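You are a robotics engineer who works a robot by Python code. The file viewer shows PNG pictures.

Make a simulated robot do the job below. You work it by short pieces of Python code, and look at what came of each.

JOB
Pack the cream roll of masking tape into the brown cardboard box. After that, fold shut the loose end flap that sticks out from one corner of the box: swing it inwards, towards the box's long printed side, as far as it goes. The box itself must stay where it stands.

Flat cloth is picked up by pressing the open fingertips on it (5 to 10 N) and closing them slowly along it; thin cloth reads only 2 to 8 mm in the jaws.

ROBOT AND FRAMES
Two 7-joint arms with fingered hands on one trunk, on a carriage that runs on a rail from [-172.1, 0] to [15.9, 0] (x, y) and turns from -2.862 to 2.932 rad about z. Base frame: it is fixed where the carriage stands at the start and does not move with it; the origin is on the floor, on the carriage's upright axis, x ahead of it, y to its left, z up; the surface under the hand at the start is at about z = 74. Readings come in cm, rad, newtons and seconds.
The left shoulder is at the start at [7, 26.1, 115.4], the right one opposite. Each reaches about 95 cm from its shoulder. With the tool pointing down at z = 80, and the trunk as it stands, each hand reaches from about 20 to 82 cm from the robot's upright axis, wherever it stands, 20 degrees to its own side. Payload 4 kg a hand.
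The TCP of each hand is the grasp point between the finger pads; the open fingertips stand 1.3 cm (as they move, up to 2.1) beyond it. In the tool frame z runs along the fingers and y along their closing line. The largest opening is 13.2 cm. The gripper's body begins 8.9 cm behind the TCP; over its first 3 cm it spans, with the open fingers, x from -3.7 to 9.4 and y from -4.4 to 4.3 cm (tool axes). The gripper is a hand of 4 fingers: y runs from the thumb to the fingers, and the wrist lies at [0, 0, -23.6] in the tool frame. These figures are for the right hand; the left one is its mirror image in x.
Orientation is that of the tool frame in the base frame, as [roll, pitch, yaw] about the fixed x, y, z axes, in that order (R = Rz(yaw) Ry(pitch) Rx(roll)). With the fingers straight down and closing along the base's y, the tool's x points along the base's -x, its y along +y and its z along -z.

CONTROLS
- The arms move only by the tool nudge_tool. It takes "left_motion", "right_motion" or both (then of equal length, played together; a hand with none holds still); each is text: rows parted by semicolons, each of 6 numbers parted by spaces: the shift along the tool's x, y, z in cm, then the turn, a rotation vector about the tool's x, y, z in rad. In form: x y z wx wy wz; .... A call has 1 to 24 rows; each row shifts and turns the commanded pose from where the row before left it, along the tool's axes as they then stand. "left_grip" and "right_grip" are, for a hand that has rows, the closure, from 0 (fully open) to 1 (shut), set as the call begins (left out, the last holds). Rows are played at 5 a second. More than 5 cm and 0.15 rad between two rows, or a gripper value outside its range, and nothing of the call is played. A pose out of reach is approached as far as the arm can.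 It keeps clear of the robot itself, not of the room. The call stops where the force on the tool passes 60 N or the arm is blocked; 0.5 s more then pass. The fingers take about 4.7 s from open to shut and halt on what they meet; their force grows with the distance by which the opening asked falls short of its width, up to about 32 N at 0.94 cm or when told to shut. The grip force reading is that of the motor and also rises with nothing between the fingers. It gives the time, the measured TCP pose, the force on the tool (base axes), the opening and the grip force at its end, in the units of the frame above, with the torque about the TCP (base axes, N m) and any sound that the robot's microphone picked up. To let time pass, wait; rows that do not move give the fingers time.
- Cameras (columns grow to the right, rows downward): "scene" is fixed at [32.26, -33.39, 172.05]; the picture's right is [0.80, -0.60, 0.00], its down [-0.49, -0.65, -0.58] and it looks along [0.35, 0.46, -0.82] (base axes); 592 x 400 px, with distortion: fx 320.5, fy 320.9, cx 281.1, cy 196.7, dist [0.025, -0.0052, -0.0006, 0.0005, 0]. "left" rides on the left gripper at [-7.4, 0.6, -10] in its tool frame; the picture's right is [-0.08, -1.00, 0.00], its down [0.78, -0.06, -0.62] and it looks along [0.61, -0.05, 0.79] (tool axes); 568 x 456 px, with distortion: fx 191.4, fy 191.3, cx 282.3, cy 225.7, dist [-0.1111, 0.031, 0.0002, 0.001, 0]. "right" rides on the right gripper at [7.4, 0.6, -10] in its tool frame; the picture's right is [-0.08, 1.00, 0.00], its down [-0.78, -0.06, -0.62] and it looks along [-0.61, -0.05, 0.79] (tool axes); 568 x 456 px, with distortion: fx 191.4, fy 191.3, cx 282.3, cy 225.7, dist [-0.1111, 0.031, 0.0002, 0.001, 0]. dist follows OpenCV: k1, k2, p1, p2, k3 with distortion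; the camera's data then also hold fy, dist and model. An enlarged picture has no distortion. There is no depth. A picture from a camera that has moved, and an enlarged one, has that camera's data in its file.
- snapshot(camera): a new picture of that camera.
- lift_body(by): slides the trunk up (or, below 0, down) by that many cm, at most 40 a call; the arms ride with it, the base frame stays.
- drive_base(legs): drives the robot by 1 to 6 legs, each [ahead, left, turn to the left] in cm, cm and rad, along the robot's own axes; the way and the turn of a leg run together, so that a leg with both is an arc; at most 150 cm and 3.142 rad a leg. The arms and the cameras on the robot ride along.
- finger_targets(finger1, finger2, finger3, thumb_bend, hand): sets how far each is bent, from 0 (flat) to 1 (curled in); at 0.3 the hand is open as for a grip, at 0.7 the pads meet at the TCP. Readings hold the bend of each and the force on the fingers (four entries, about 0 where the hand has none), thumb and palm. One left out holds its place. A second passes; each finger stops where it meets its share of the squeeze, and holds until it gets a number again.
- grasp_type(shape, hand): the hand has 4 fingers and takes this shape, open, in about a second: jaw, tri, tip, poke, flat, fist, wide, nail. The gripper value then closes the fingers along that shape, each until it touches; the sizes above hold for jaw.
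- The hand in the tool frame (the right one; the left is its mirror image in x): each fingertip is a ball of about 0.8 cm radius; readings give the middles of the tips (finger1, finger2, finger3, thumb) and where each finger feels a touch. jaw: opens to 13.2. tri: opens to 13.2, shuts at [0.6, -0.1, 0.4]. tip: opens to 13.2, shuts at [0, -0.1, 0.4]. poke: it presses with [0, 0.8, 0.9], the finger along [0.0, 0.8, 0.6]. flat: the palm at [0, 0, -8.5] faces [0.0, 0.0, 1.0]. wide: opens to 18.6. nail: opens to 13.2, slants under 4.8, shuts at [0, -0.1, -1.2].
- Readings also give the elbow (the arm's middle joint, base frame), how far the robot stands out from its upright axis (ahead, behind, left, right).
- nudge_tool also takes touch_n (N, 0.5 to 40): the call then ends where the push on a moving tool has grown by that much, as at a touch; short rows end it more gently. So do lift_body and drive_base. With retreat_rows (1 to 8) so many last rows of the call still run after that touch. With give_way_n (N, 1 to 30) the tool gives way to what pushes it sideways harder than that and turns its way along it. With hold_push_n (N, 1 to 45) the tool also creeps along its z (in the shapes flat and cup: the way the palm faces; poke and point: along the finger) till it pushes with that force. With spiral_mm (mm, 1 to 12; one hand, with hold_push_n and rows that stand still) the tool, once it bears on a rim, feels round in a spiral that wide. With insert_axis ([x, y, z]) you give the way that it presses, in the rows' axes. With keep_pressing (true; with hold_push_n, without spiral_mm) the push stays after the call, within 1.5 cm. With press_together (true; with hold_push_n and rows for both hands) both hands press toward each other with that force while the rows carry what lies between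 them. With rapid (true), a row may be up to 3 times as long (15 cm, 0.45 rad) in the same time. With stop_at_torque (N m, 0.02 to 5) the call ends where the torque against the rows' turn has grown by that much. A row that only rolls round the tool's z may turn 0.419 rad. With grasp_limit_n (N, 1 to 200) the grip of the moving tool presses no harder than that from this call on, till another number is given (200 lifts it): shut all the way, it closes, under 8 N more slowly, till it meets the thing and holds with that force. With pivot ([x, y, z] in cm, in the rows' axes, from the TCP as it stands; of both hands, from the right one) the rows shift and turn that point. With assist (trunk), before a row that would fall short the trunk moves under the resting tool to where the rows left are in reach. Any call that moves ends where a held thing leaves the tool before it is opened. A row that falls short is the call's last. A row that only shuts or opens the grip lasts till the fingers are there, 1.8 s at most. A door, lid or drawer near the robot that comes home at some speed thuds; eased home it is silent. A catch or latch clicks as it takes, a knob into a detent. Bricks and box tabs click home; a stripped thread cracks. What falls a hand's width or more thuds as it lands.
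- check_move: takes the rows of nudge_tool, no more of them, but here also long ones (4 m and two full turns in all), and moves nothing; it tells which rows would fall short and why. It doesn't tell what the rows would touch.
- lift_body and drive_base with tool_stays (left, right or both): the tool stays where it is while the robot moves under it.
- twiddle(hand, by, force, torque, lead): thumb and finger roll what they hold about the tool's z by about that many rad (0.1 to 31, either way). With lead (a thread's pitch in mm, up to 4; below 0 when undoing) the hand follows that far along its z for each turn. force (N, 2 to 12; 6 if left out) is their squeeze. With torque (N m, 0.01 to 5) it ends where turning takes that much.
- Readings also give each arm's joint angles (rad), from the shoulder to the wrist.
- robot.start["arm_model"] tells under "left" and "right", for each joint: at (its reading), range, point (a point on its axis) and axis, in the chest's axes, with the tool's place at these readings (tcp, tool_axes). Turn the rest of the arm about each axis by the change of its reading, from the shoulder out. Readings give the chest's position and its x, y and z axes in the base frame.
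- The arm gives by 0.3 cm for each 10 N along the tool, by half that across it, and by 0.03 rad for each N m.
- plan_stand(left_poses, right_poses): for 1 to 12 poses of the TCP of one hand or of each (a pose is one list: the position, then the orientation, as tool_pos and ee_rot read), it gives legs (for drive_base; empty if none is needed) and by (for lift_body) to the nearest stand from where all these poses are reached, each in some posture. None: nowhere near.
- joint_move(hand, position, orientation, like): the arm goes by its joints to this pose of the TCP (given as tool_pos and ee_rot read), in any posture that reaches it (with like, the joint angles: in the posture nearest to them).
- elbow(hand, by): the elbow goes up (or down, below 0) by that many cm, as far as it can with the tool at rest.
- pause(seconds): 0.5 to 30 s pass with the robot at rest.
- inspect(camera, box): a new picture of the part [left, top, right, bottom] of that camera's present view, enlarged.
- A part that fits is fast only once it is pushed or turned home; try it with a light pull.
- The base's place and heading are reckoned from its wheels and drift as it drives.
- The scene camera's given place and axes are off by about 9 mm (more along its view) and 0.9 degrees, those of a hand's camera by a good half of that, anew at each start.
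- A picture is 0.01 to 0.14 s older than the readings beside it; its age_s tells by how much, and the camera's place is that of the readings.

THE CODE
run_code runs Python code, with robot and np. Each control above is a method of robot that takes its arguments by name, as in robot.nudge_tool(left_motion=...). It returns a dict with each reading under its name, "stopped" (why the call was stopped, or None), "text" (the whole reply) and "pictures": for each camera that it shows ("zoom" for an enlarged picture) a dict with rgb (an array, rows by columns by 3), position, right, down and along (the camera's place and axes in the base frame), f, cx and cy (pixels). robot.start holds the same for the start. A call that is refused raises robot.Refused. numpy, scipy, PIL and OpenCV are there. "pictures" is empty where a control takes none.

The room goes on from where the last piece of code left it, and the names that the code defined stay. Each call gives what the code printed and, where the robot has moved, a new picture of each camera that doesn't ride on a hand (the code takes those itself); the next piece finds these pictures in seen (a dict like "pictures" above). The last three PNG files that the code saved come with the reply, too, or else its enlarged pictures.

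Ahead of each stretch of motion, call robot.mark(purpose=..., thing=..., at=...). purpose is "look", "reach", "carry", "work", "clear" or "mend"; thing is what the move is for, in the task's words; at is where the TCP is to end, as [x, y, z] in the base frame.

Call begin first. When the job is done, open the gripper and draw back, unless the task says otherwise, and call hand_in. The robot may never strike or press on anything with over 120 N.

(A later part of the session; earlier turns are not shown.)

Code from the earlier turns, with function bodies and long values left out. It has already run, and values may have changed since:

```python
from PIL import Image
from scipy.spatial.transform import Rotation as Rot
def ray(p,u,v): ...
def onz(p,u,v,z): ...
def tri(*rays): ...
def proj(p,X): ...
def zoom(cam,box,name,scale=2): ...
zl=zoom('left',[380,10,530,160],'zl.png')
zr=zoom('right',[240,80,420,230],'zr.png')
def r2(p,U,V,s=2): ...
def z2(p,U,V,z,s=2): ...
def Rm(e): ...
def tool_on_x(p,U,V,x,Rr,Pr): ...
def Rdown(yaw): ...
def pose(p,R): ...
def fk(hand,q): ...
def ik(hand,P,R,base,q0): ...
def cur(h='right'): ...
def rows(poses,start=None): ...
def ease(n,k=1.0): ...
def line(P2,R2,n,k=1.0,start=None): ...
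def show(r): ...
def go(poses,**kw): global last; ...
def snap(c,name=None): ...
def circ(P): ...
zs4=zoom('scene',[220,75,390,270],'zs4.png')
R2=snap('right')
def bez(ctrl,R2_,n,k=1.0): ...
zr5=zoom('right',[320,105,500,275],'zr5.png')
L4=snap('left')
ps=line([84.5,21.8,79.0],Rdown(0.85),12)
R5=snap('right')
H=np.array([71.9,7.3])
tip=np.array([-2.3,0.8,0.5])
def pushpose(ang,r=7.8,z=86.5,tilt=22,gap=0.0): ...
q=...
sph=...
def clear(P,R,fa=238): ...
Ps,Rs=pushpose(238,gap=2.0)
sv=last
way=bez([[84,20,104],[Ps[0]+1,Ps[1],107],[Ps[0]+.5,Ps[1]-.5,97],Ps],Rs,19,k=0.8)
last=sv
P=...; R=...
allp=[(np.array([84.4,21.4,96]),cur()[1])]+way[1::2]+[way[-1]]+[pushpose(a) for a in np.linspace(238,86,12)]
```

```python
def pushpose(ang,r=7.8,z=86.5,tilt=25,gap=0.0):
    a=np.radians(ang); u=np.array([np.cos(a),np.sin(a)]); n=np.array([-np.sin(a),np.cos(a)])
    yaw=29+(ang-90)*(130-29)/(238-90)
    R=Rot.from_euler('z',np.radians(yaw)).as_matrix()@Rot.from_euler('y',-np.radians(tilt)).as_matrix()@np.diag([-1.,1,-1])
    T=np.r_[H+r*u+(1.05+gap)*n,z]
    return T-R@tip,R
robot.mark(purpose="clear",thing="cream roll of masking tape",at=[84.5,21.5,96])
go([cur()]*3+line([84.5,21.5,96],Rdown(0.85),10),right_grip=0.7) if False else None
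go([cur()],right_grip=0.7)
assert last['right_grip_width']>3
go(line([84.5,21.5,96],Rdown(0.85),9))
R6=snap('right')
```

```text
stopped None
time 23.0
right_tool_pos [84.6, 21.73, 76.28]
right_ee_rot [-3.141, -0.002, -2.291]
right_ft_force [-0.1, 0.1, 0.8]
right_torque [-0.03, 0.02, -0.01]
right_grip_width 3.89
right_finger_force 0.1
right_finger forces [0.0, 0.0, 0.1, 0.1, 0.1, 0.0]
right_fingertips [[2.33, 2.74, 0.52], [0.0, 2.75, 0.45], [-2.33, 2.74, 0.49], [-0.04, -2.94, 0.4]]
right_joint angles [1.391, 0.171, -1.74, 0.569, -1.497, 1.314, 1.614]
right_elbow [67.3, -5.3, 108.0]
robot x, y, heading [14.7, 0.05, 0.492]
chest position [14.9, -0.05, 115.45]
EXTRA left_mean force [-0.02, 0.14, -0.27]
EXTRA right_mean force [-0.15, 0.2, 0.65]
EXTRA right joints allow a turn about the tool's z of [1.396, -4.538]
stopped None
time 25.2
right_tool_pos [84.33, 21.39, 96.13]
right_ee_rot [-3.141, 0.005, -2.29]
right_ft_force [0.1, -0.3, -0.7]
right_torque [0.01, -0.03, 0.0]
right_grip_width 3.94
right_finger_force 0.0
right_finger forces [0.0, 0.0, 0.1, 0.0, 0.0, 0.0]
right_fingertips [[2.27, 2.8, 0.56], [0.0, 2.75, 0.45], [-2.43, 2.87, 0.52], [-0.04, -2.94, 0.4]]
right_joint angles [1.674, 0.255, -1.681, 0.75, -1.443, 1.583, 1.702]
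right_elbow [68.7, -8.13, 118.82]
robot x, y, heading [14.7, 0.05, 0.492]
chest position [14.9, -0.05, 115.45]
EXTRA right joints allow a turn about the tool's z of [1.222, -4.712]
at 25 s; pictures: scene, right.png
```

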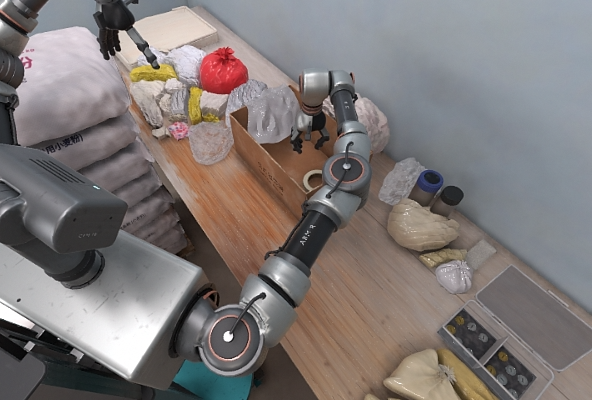

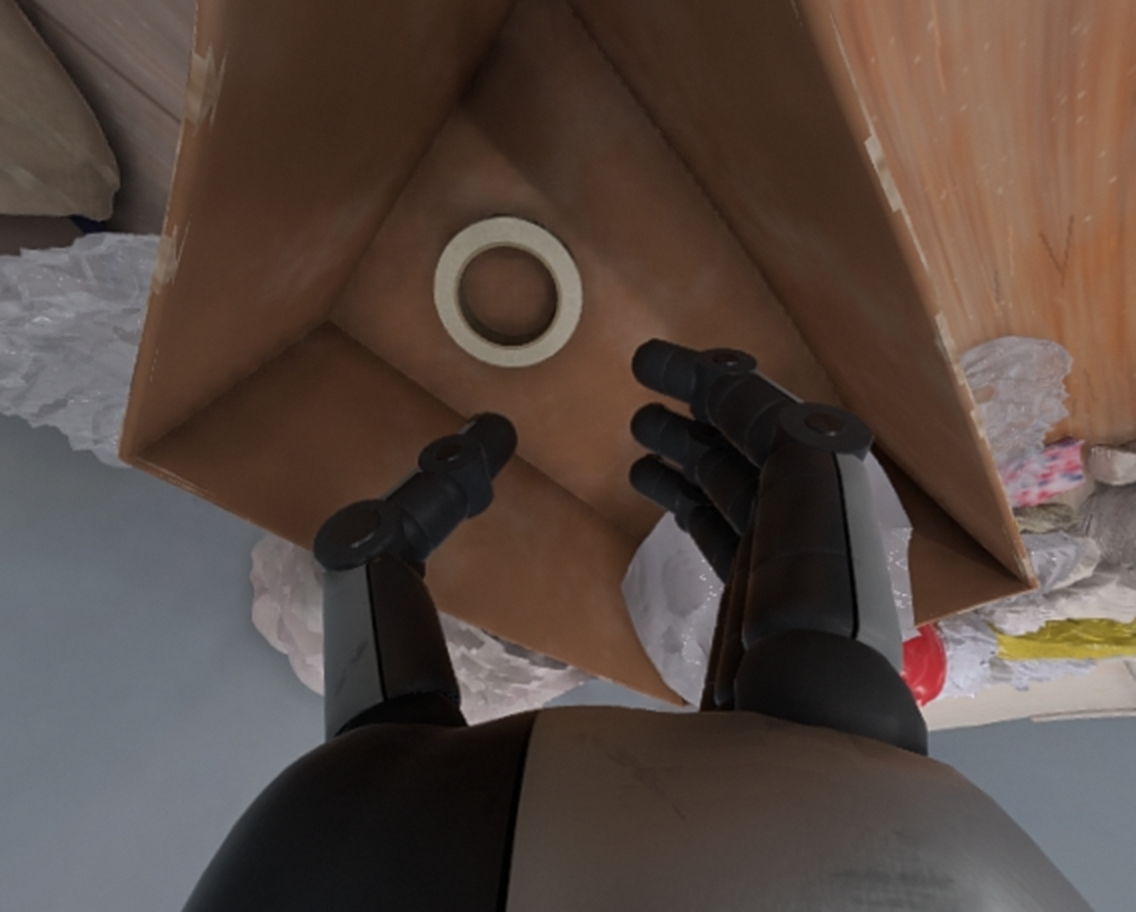

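```python
Ps,Rs=pushpose(238,gap=2.0)
way=bez([[84,20,103],[Ps[0]+1,Ps[1],106],[Ps[0]+1,Ps[1]-.8,96],Ps],Rs,19,k=0.8)
print(np.min([clear(*w) for w in way],0))
robot.mark(purpose="reach",thing="loose end flap of the box",at=[float(v) for v in Ps])
go(way,right_grip=0.96)
R7=snap('right')
zl7=zoom('left',[340,0,540,220],'zl7.png')
S7=robot.snapshot(camera='scene')['pictures']['scene']
```

```text
[6.25 6.34 2.11]
stopped None
time 29.5
right_tool_pos [72.5, -2.02, 85.86]
right_ee_rot [-3.138, 0.44, -0.875]
right_ft_force [0.1, -0.5, -0.7]
right_torque [0.02, 0.0, 0.0]
right_grip_width 0.51
right_finger_force 0.0
right_finger forces [0.0, 0.1, 0.0, 0.1, 0.0, 0.1]
right_fingertips [[2.26, 1.03, 0.54], [0.04, 1.04, 0.45], [-2.29, 1.06, 0.53], [0.04, -1.18, 0.42]]
right_joint angles [1.312, 1.131, -1.525, 1.674, -1.267, 1.262, 0.243]
right_elbow [64.96, -39.73, 110.81]
robot x, y, heading [14.7, 0.05, 0.492]
chest position [14.9, -0.05, 115.48]
EXTRA right joints allow a turn about the tool's z of [2.793, -3.142]
zl7.png (453, 568, 3) 353.9 -31.8 463.6
at 29 s; pictures: scene, right.png, zl7.png
```

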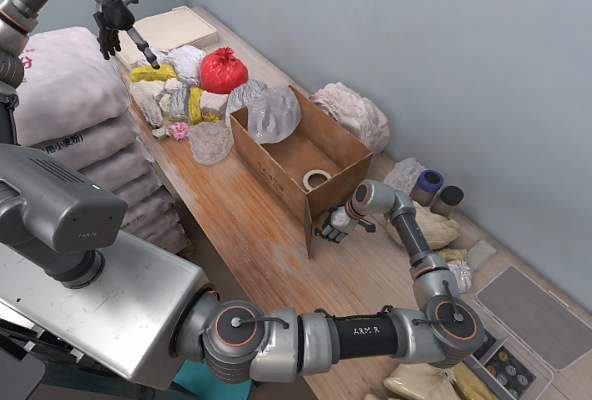

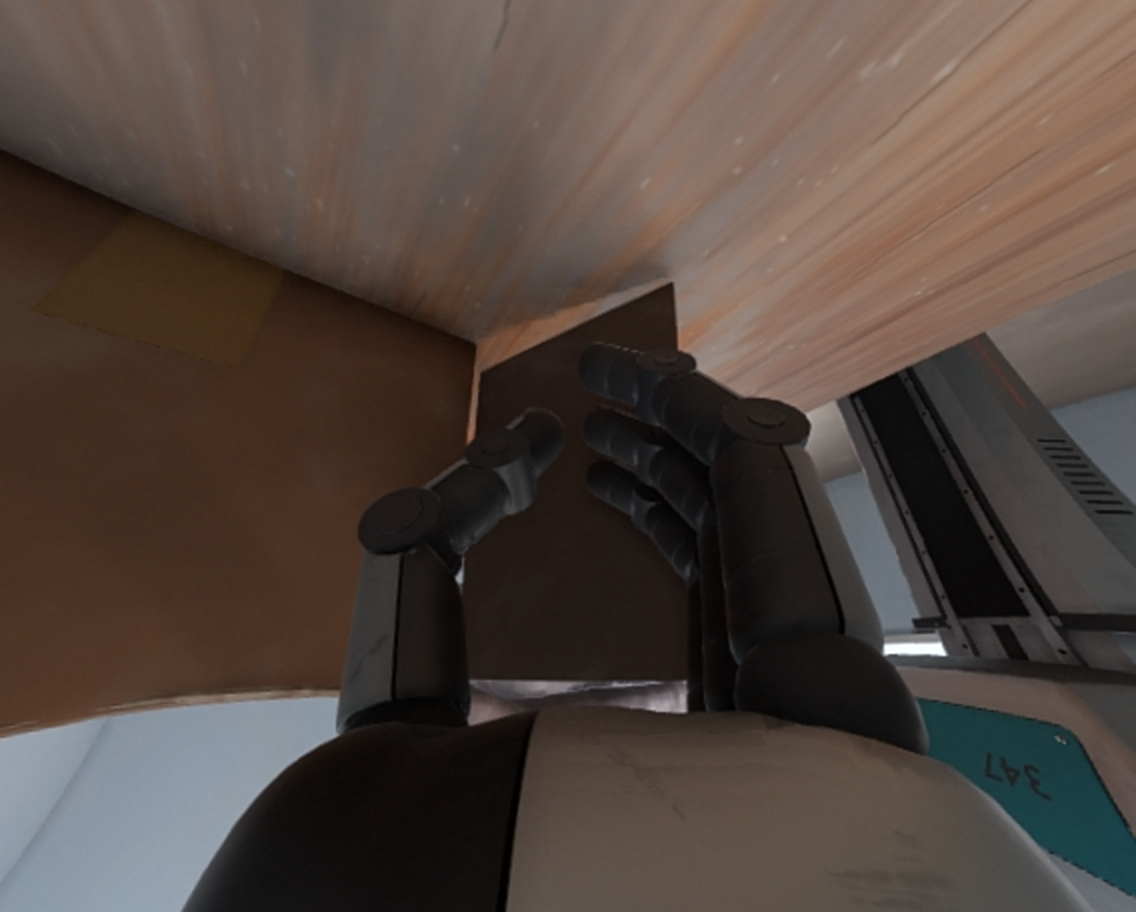

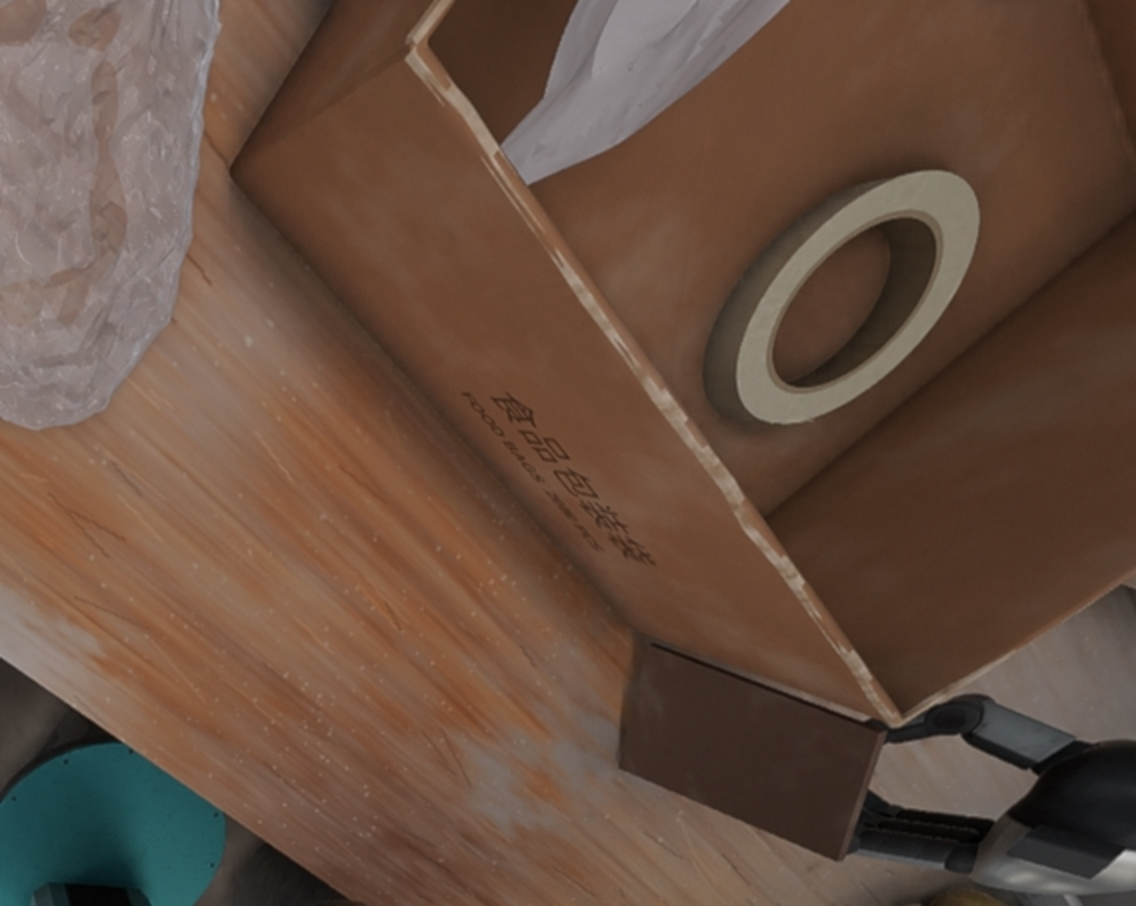

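```python
a=z2(R7,483,371,75.0); b=z2(R7,672,282,75.0); print(a,b,z2(R7,476,343,74.1),np.degrees(np.arctan2(*(b-a)[1::-1]))%360)
assert np.linalg.norm(a[:2]-H)<1.5
tip=np.array([-2.3,1.05,0.5])
ps=[pushpose(238,gap=1.2),pushpose(237,gap=0.4)]+[pushpose(a) for a in np.linspace(234,186,9)]
robot.mark(purpose="work",thing="loose end flap of the box",at=[float(v) for v in pushpose(90)[0]])
go(ps,touch_n=2.0)
R8=snap('right')
zl8=zoom('left',[340,0,540,220],'zl8.png')
```

```text
[71.1   8.83 75.  ] [66.1  -3.49 75.  ] [72.3  7.5 74.1] 247.90860762746888
Traceback (most recent call last):
  File "code18", line 3, in <module>
    assert np.linalg.norm(a[:2]-H)<1.5
           ^^^^^^^^^^^^^^^^^^^^^^^^^^^
AssertionError
at 29 s; pictures: none, as the robot has not moved
```

```python
for z in [75,75.3,75.6,75.9,76.2]:
    a=z2(R7,483,371,z); b=z2(R7,672,282,z); print(z,a,b,np.linalg.norm(a-b),np.degrees(np.arctan2(*(b-a)[1::-1]))%360,'| L',z2(zl7,652,645,z),z2(zl7,620,767,z),'| zr5',z2(zr5,229,141,z),'| R2',z2(R2,893,478,z))
print(tri(r2(R7,672,282),r2(zr5,229,141),r2(R2,893,478),r2(zr,618,403)))
print(tri(r2(R7,483,371),r2(zl7,652,645)))
zr7=zoom('right',[190,110,400,370],'zr7.png')
```

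```text
75 [71.1   8.83 75.  ] [66.1  -3.49 75.  ] 13.295154378697243 247.90860762746888 | L [71.72  5.06 75.  ] [64.98 -3.6  75.  ] | zr5 [66.25 -3.12 75.  ] | R2 [65.42 -4.   75.  ]
75.3 [71.24  8.48 75.3 ] [66.33 -3.62 75.3 ] 13.056889963308398 247.90860762746888 | L [71.64  5.36 75.3 ] [64.93 -3.26 75.3 ] | zr5 [66.23 -3.23 75.3 ] | R2 [65.12 -4.35 75.3 ]
75.6 [71.38  8.13 75.6 ] [66.56 -3.75 75.6 ] 12.818625547919567 247.90860762746888 | L [71.55  5.65 75.6 ] [64.88 -2.92 75.6 ] | zr5 [66.21 -3.33 75.6 ] | R2 [64.82 -4.7  75.6 ]
75.9 [71.52  7.77 75.9 ] [66.79 -3.88 75.9 ] 12.580361132530715 247.90860762746888 | L [71.47  5.95 75.9 ] [64.83 -2.58 75.9 ] | zr5 [66.19 -3.44 75.9 ] | R2 [64.52 -5.05 75.9 ]
76.2 [71.66  7.42 76.2 ] [67.02 -4.01 76.2 ] 12.342096717141878 247.90860762746888 | L [71.38  6.24 76.2 ] [64.78 -2.24 76.2 ] | zr5 [66.17 -3.54 76.2 ] | R2 [64.22 -5.4  76.2 ]
(array([66.15, -3.19, 74.67]), [0.3200114687206165, 0.21210045653817033, 0.3164685975439468, 0.302998141457288])
(array([71.56,  6.81, 76.65]), [0.327642805024322, 0.3276428050243019])
zr7.png (453, 568, 3) 307.1 261.5 200.1
at 29 s; pictures: zr7.png
```

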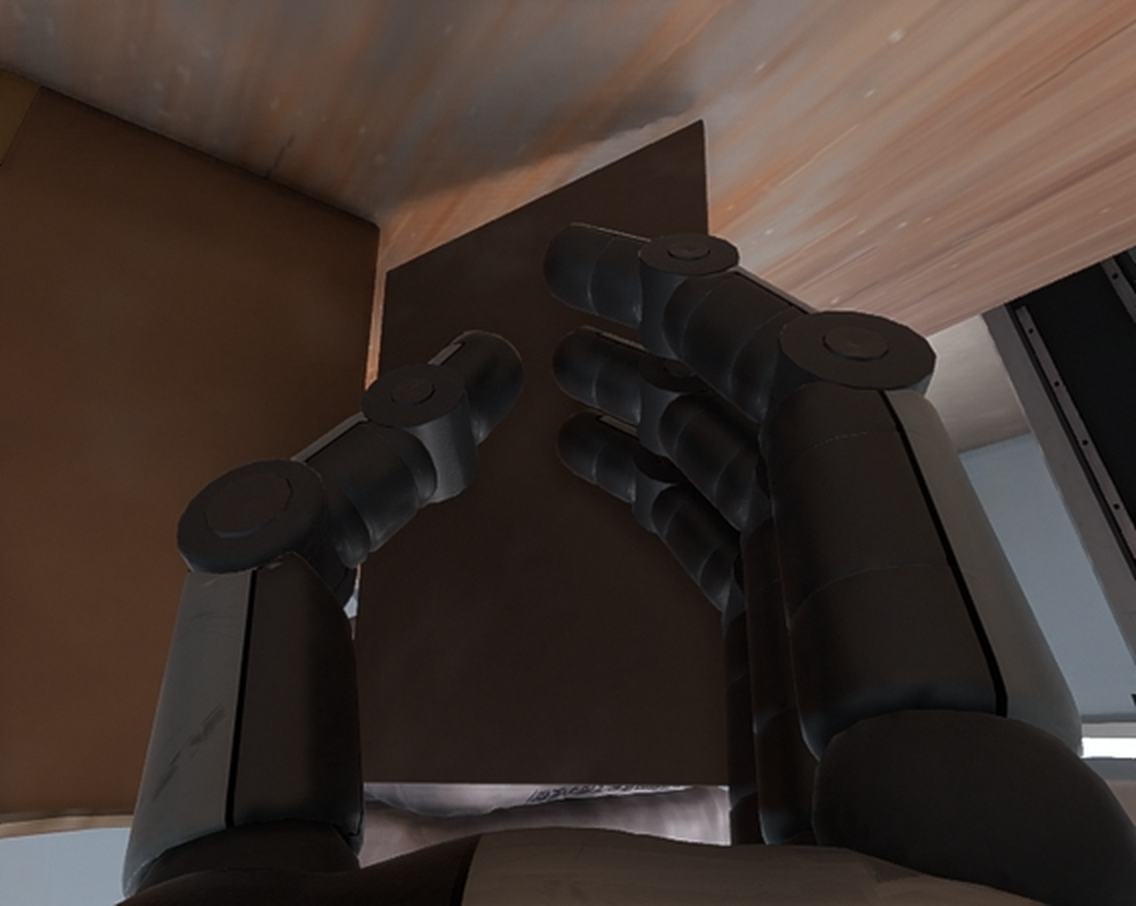

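```python
H=np.array([71.7,7.0]); tip=np.array([-2.3,1.05,0.5])
ps=[pushpose(238,gap=1.2),pushpose(237,gap=0.4)]+[pushpose(a) for a in np.linspace(234,186,9)]
robot.mark(purpose="work",thing="loose end flap of the box",at=[float(v) for v in pushpose(90)[0]])
go(ps,touch_n=2.0)
R8=snap('right')
zl8=zoom('left',[340,0,540,220],'zl8.png')
```

```text
stopped None
time 33.5
right_tool_pos [65.17, 2.79, 85.93]
right_ee_rot [3.141, 0.433, -1.489]
right_ft_force [-0.1, 0.5, -0.1]
right_torque [-0.04, 0.01, -0.02]
right_grip_width 0.51
right_finger_force 0.1
right_finger forces [0.0, 0.0, 0.1, 0.0, 0.0, 0.0]
right_fingertips [[2.26, 1.03, 0.54], [0.04, 1.04, 0.45], [-2.29, 1.06, 0.53], [0.04, -1.18, 0.42]]
right_joint angles [1.36, 1.143, -1.574, 2.066, -1.634, 1.019, 1.311]
right_elbow [64.68, -39.99, 111.68]
robot x, y, heading [14.7, 0.05, 0.492]
chest position [14.9, -0.04, 115.44]
EXTRA right joints allow a turn about the tool's z of [1.571, -4.189]
zl8.png (453, 568, 3) 353.9 -31.8 463.6
at 33 s; pictures: scene, right.png, zl8.png
```

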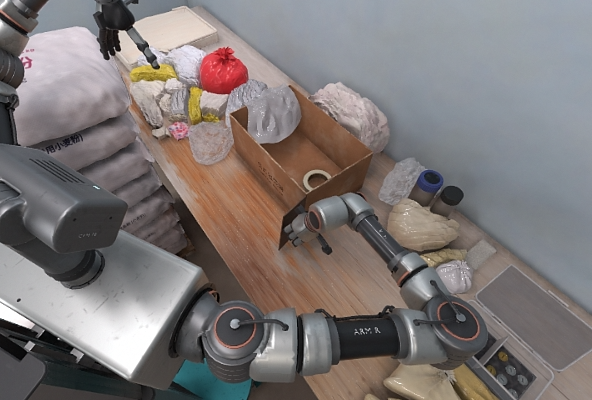

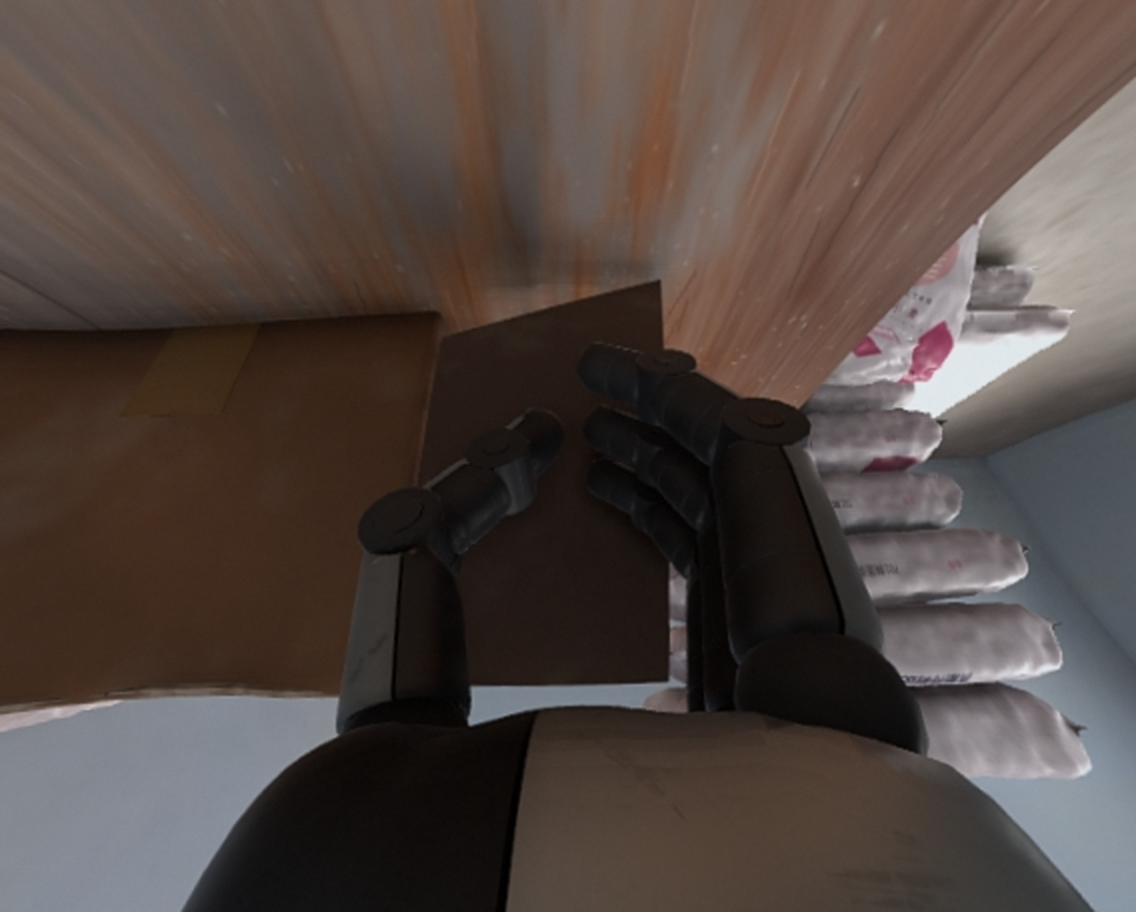

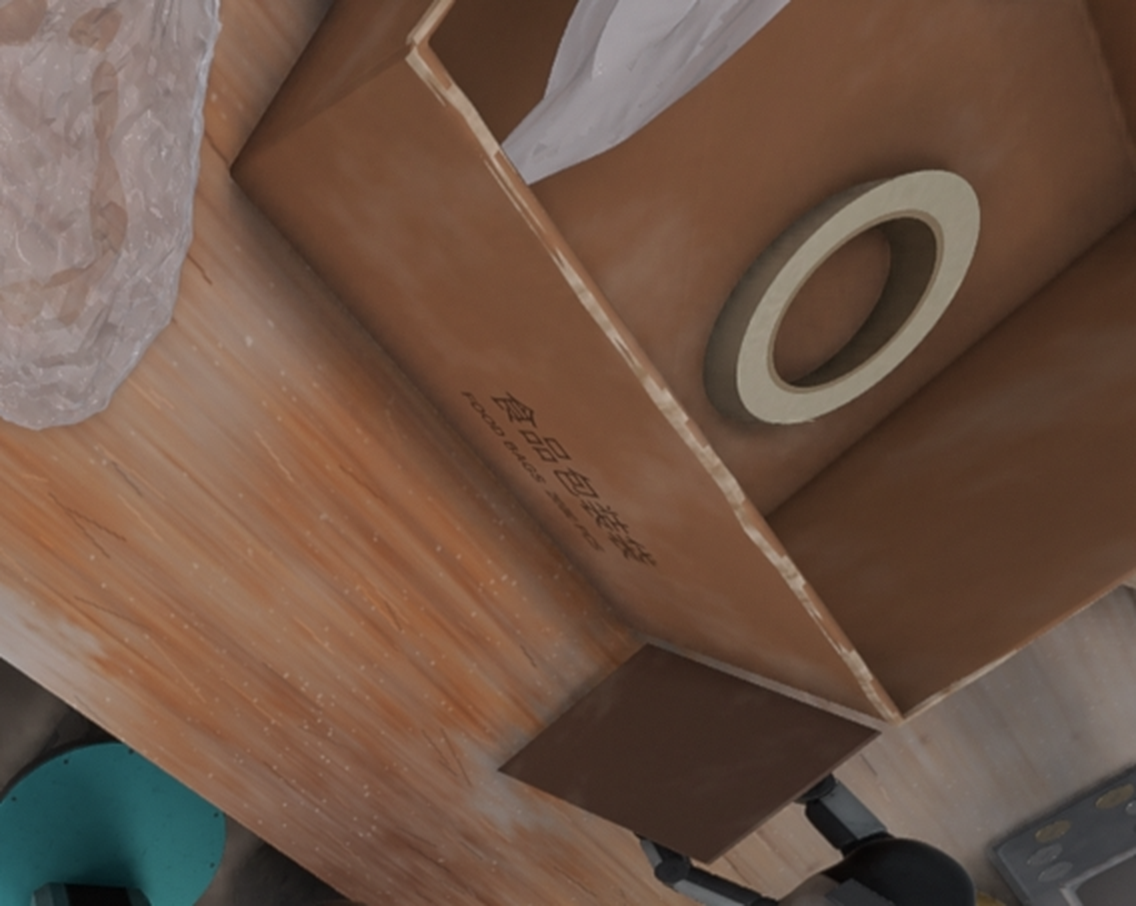

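```python
print(z2(zl8,708,862,93.6),z2(zl8,880,732,93.2))
ps=[pushpose(a,r=7.6) for a in np.linspace(181,126,14)]
go(ps,touch_n=1.5)
R9=snap('right')
zl9=zoom('left',[340,0,540,220],'zl9.png')
```

```text
[61.52  5.67 93.6 ] [71.26  6.57 93.2 ]
stopped stopped in row 6 (right hand): the force on the tool changed by as much as was asked; the commanded pose now lies on the row's line, as far along as the tool got
time 35.5
right_tool_pos [64.71, 5.75, 86.14]
right_ee_rot [3.139, 0.441, -1.749]
right_ft_force [0.3, -0.1, 0.5]
right_torque [0.02, 0.02, 0.02]
right_grip_width 0.51
right_finger_force 0.2
right_finger forces [0.1, 0.0, 0.0, 0.0, 0.1, 0.0]
right_fingertips [[2.26, 1.03, 0.54], [0.04, 1.04, 0.45], [-2.37, 1.11, 0.47], [0.04, -1.18, 0.42]]
right_joint angles [1.384, 1.056, -1.574, 2.119, -1.815, 1.044, 1.766]
right_elbow [66.11, -37.08, 111.63]
robot x, y, heading [14.7, 0.05, 0.492]
chest position [14.93, 0.08, 115.35]
EXTRA right joints allow a turn about the tool's z of [1.222, -4.887]
EXTRA heard thud
EXTRA stopped in row 6 (right hand) the force on the tool changed by as much as was asked; the commanded pose now lies on the row's line, as far along as the tool got
zl9.png (453, 568, 3) 353.9 -31.8 463.6
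at 35 s; pictures: scene, right.png, zl9.png
```

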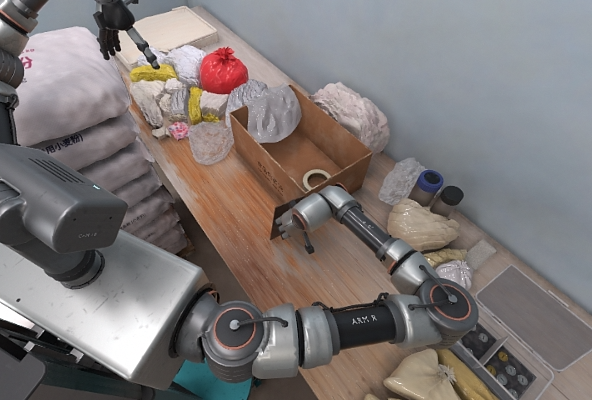

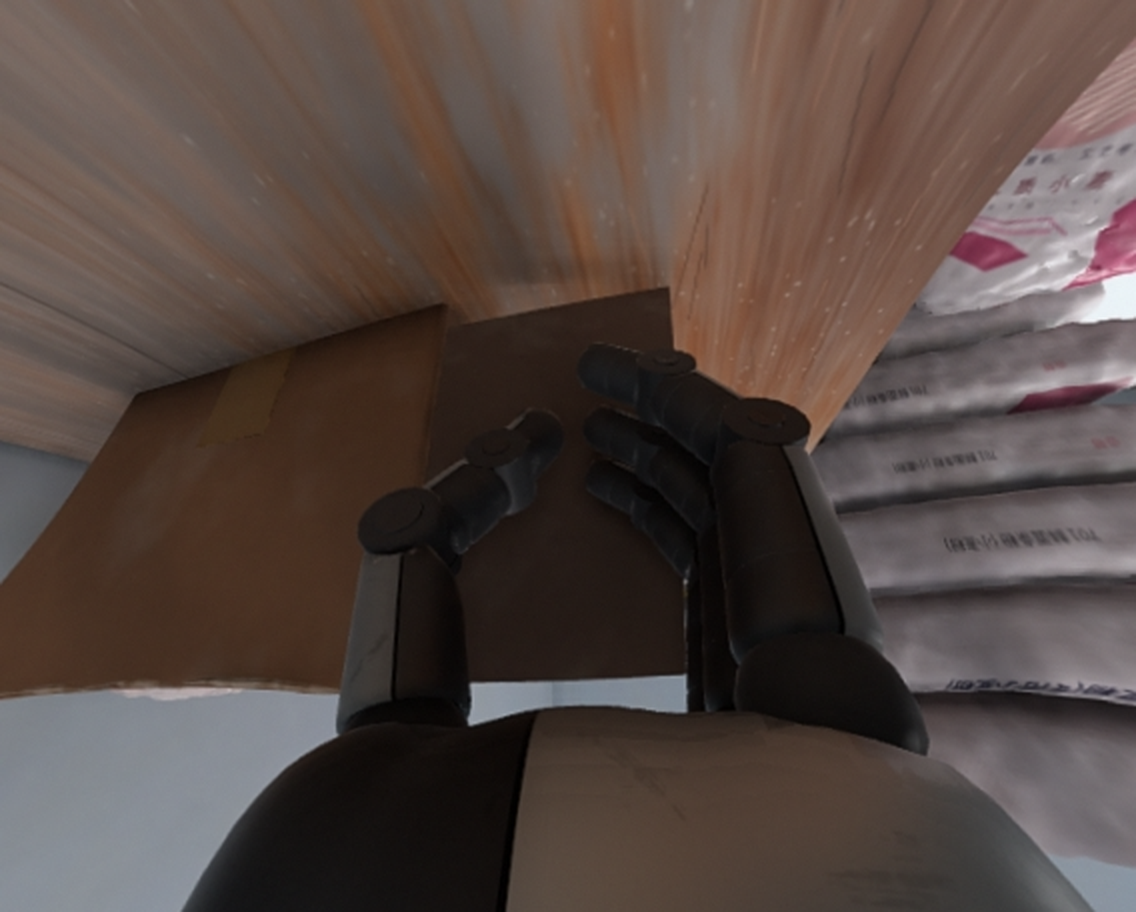

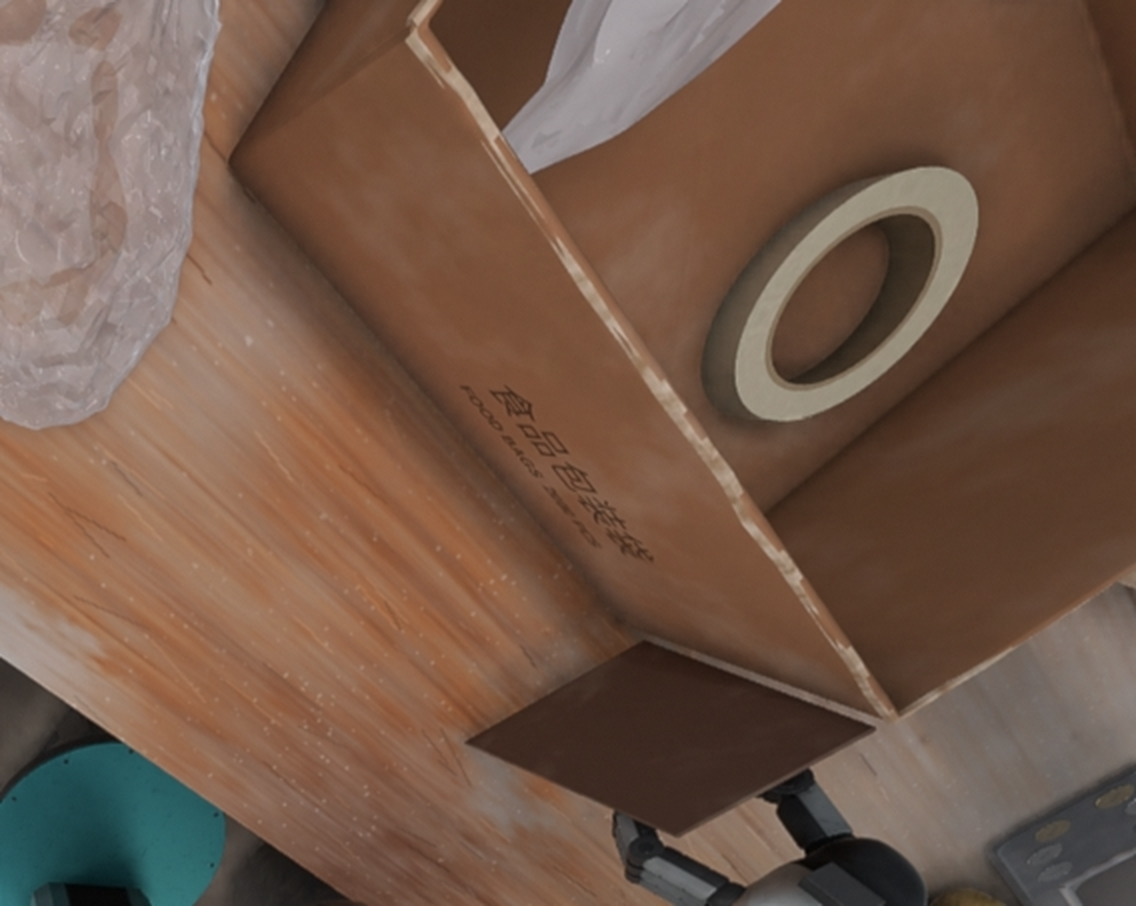

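```python
def angl(a,b): return np.degrees(np.arctan2(b[1]-a[1],b[0]-a[0]))%360
for nm,p,h,f,fb,c1,c2 in [('7',zl7,(880,730),(838,860),(620,767),(899,725),(407,55)),('8',zl8,(879,732),(708,862),(498,770),(899,724),(407,54)),('9',zl9,(875,727),(678,836),(466,742),(895,719),(406,35))]:
    h_=z2(p,*h,93.2); f_=z2(p,*f,93.6); a=z2(p,*c1,93.4); b=z2(p,*c2,93.4)
    print(nm,'flap',round(angl(h_,f_),1),z2(p,*fb,74.7),'box',a,b,round(angl(a,b),1))
zs9=zoom('scene',[220,75,390,270],'zs9.png')
A=zs4['rgb'].astype(float);B=zs9['rgb'].astype(float)
Image.fromarray(np.uint8((A+B)/2)).resize((1184,798),Image.LANCZOS).save('blend.png')
zl10=zoom('left',[430,130,530,215],'zl10.png')
```

```text
7 flap 237.3 [65.03 -3.94 74.7 ] box [71.94  6.43 93.4 ] [72.08 52.22 93.4 ] 89.8
8 flap 185.6 [59.04  4.86 74.7 ] box [71.96  6.52 93.4 ] [72.09 52.26 93.4 ] 89.8
9 flap 167.0 [58.94  9.62 74.7 ] box [71.85  7.04 93.4 ] [72.24 52.67 93.4 ] 89.5
zs9.png (399, 592, 3) 658.7 247.2 248.6
zl10.png (453, 568, 3) 916.8 -746.2 507.7
at 35 s; pictures: zs9.png, blend.png, zl10.png
```

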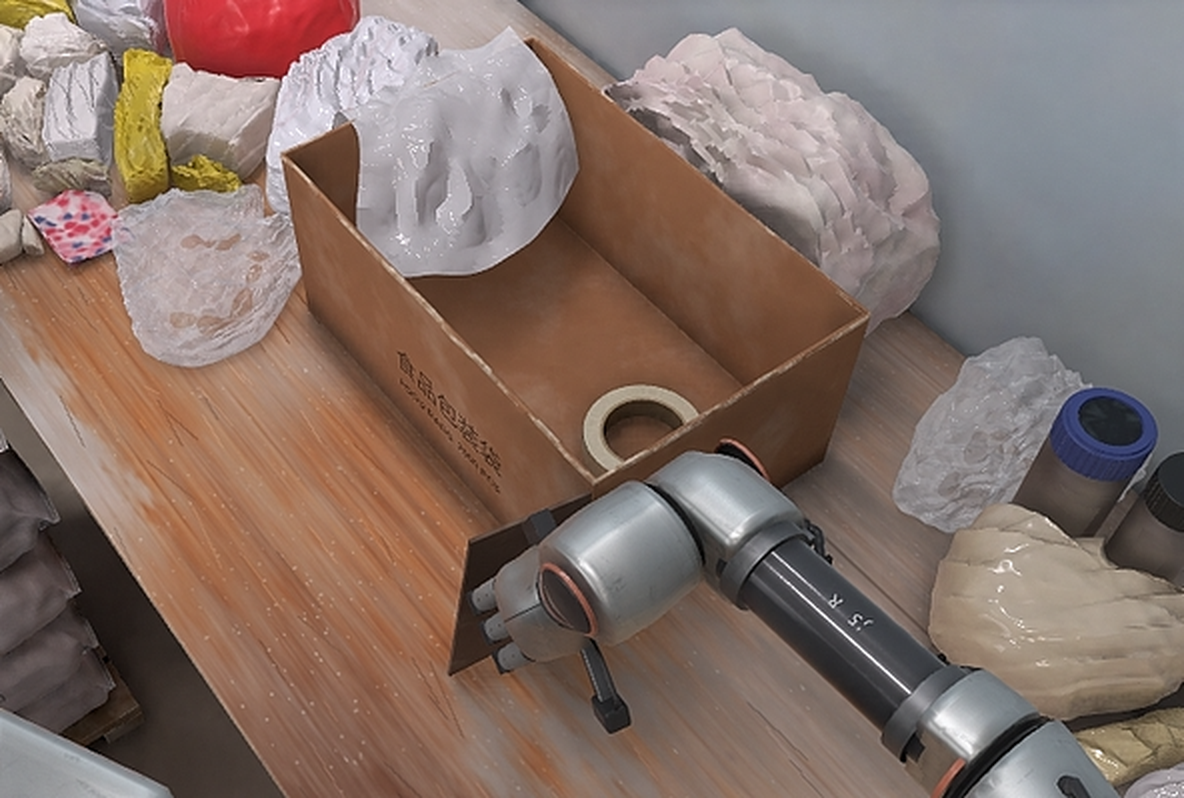

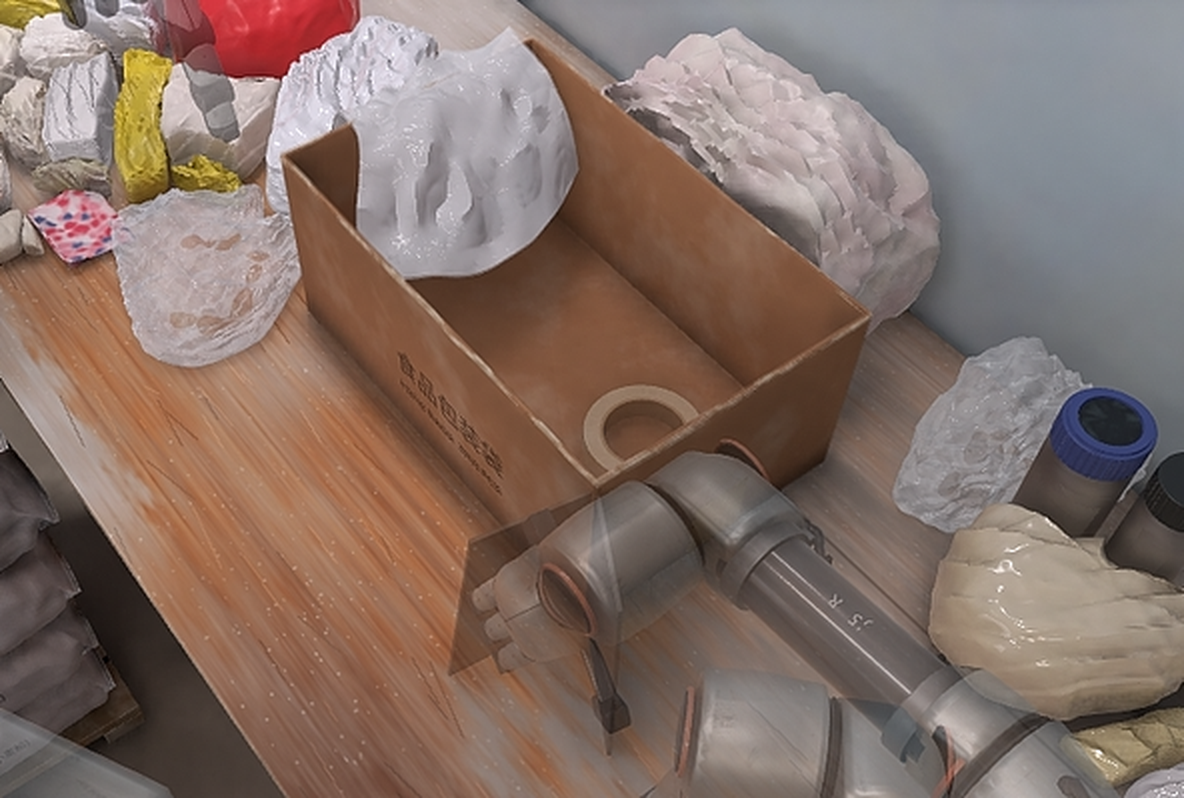

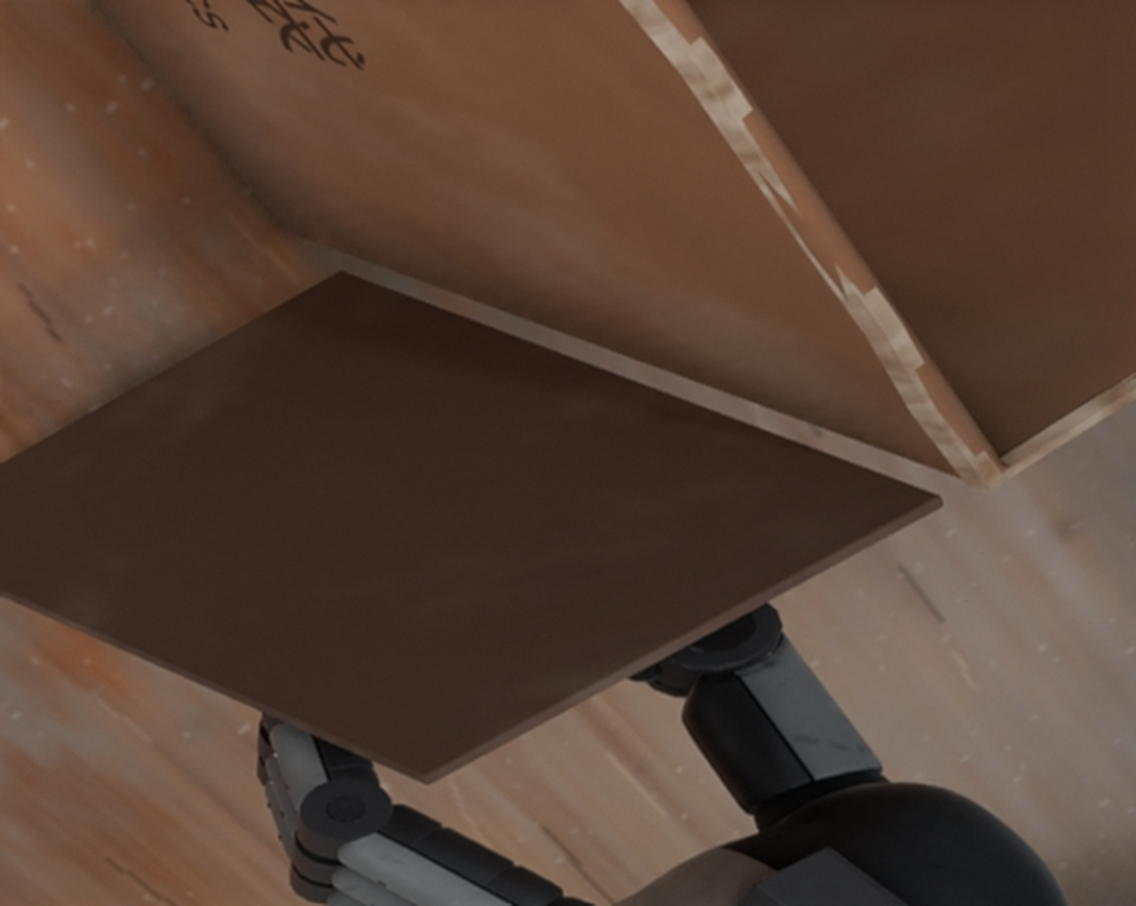

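```python
print('before',tri(r2(R7,672,282),r2(zl7,620,767),r2(zs4,610,755)))
print('now',tri(r2(R9,668,288),r2(zl9,466,742),r2(zs9,449,676)))
print('top before',tri(r2(zl7,840,860),r2(zs4,621,610)),'top now',tri(r2(zl9,678,836),r2(zs9,469,540)))
print('hand clearance to end wall, long wall, flap',clear(*cur(),fa=165))
Rb=Rot.from_euler('z',0.495).as_matrix(); print(fk('right',np.array(last['right_joint angles']))[2]@Rb.T+last['chest position'])
```

```text
before (array([65.59, -3.85, 74.69]), [0.5593316670141777, 0.5747253155086096, 0.49930493185070496])
now (array([59.5 ,  9.6 , 74.98]), [0.5495868941640788, 0.598343280175899, 0.6039600583987635])
top before (array([66.65, -2.08, 93.32]), [0.3162865976307784, 0.3162865976307646]) top now (array([61.7 ,  8.89, 93.35]), [0.3509016255227521, 0.35090162552275583])
hand clearance to end wall, long wall, flap [ 4.74  4.74 -0.14]
[[ 30.02 -13.14 115.35]
 [ 33.49 -19.57 115.35]
 [ 42.88 -25.56 114.33]
 [ 66.38 -36.91 111.42]
 [ 69.53 -26.45 109.93]
 [ 63.18  -4.09 107.33]
 [ 63.56  -1.78 102.35]]
at 35 s; pictures: none, as the robot has not moved
```

```python
P,R=cur()
robot.mark(purpose="clear",thing="loose end flap of the box",at=[66,-16,103])
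ps=bez([P+np.array([-1.5,-9,2]),[66,-16,103]],Rdown(1.2),13,k=0.6)
print(robot.check_move(right_motion=rows(ps))['text'])
go(ps,right_grip=0.0)
if last['right_grip_width']<12.5:
    last=robot.pause(seconds=1.5); print(last['right_grip_width'])
zl11=zoom('left',[340,0,540,220],'zl11.png')
zs11=zoom('scene',[220,75,390,270],'zs11.png')
R11=snap('right')
```

```text
every row is in reach
right fingertips at the last pose, as now bent (base frame): [[64.0, -17.8, 102.5], [64.8, -15.7, 102.5], [65.7, -13.5, 102.5], [66.9, -16.5, 102.6]]
stopped None
time 38.5
right_tool_pos [66.07, -15.9, 103.16]
right_ee_rot [3.139, -0.003, -1.951]
right_ft_force [-0.3, -0.1, 0.0]
right_torque [0.05, 0.0, -0.01]
right_grip_width 13.14
right_finger_force 0.1
right_finger forces [0.0, 0.0, 0.0, 0.1, 0.0, 0.1]
right_fingertips [[2.27, 7.3, 0.54], [0.02, 7.39, 0.48], [-2.24, 7.37, 0.45], [-0.07, -7.56, 0.27]]
right_joint angles [1.693, 1.391, -1.358, 2.11, -1.374, 1.847, 1.62]
right_elbow [59.04, -46.64, 117.16]
robot x, y, heading [14.7, 0.05, 0.492]
chest position [14.95, 0.1, 115.34]
EXTRA right joints allow a turn about the tool's z of [1.396, -4.538]
zl11.png (453, 568, 3) 353.9 -31.8 463.6
zs11.png (399, 592, 3) 658.7 247.2 248.6
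at 39 s; pictures: scene, zl11.png, zs11.png, right.png
```

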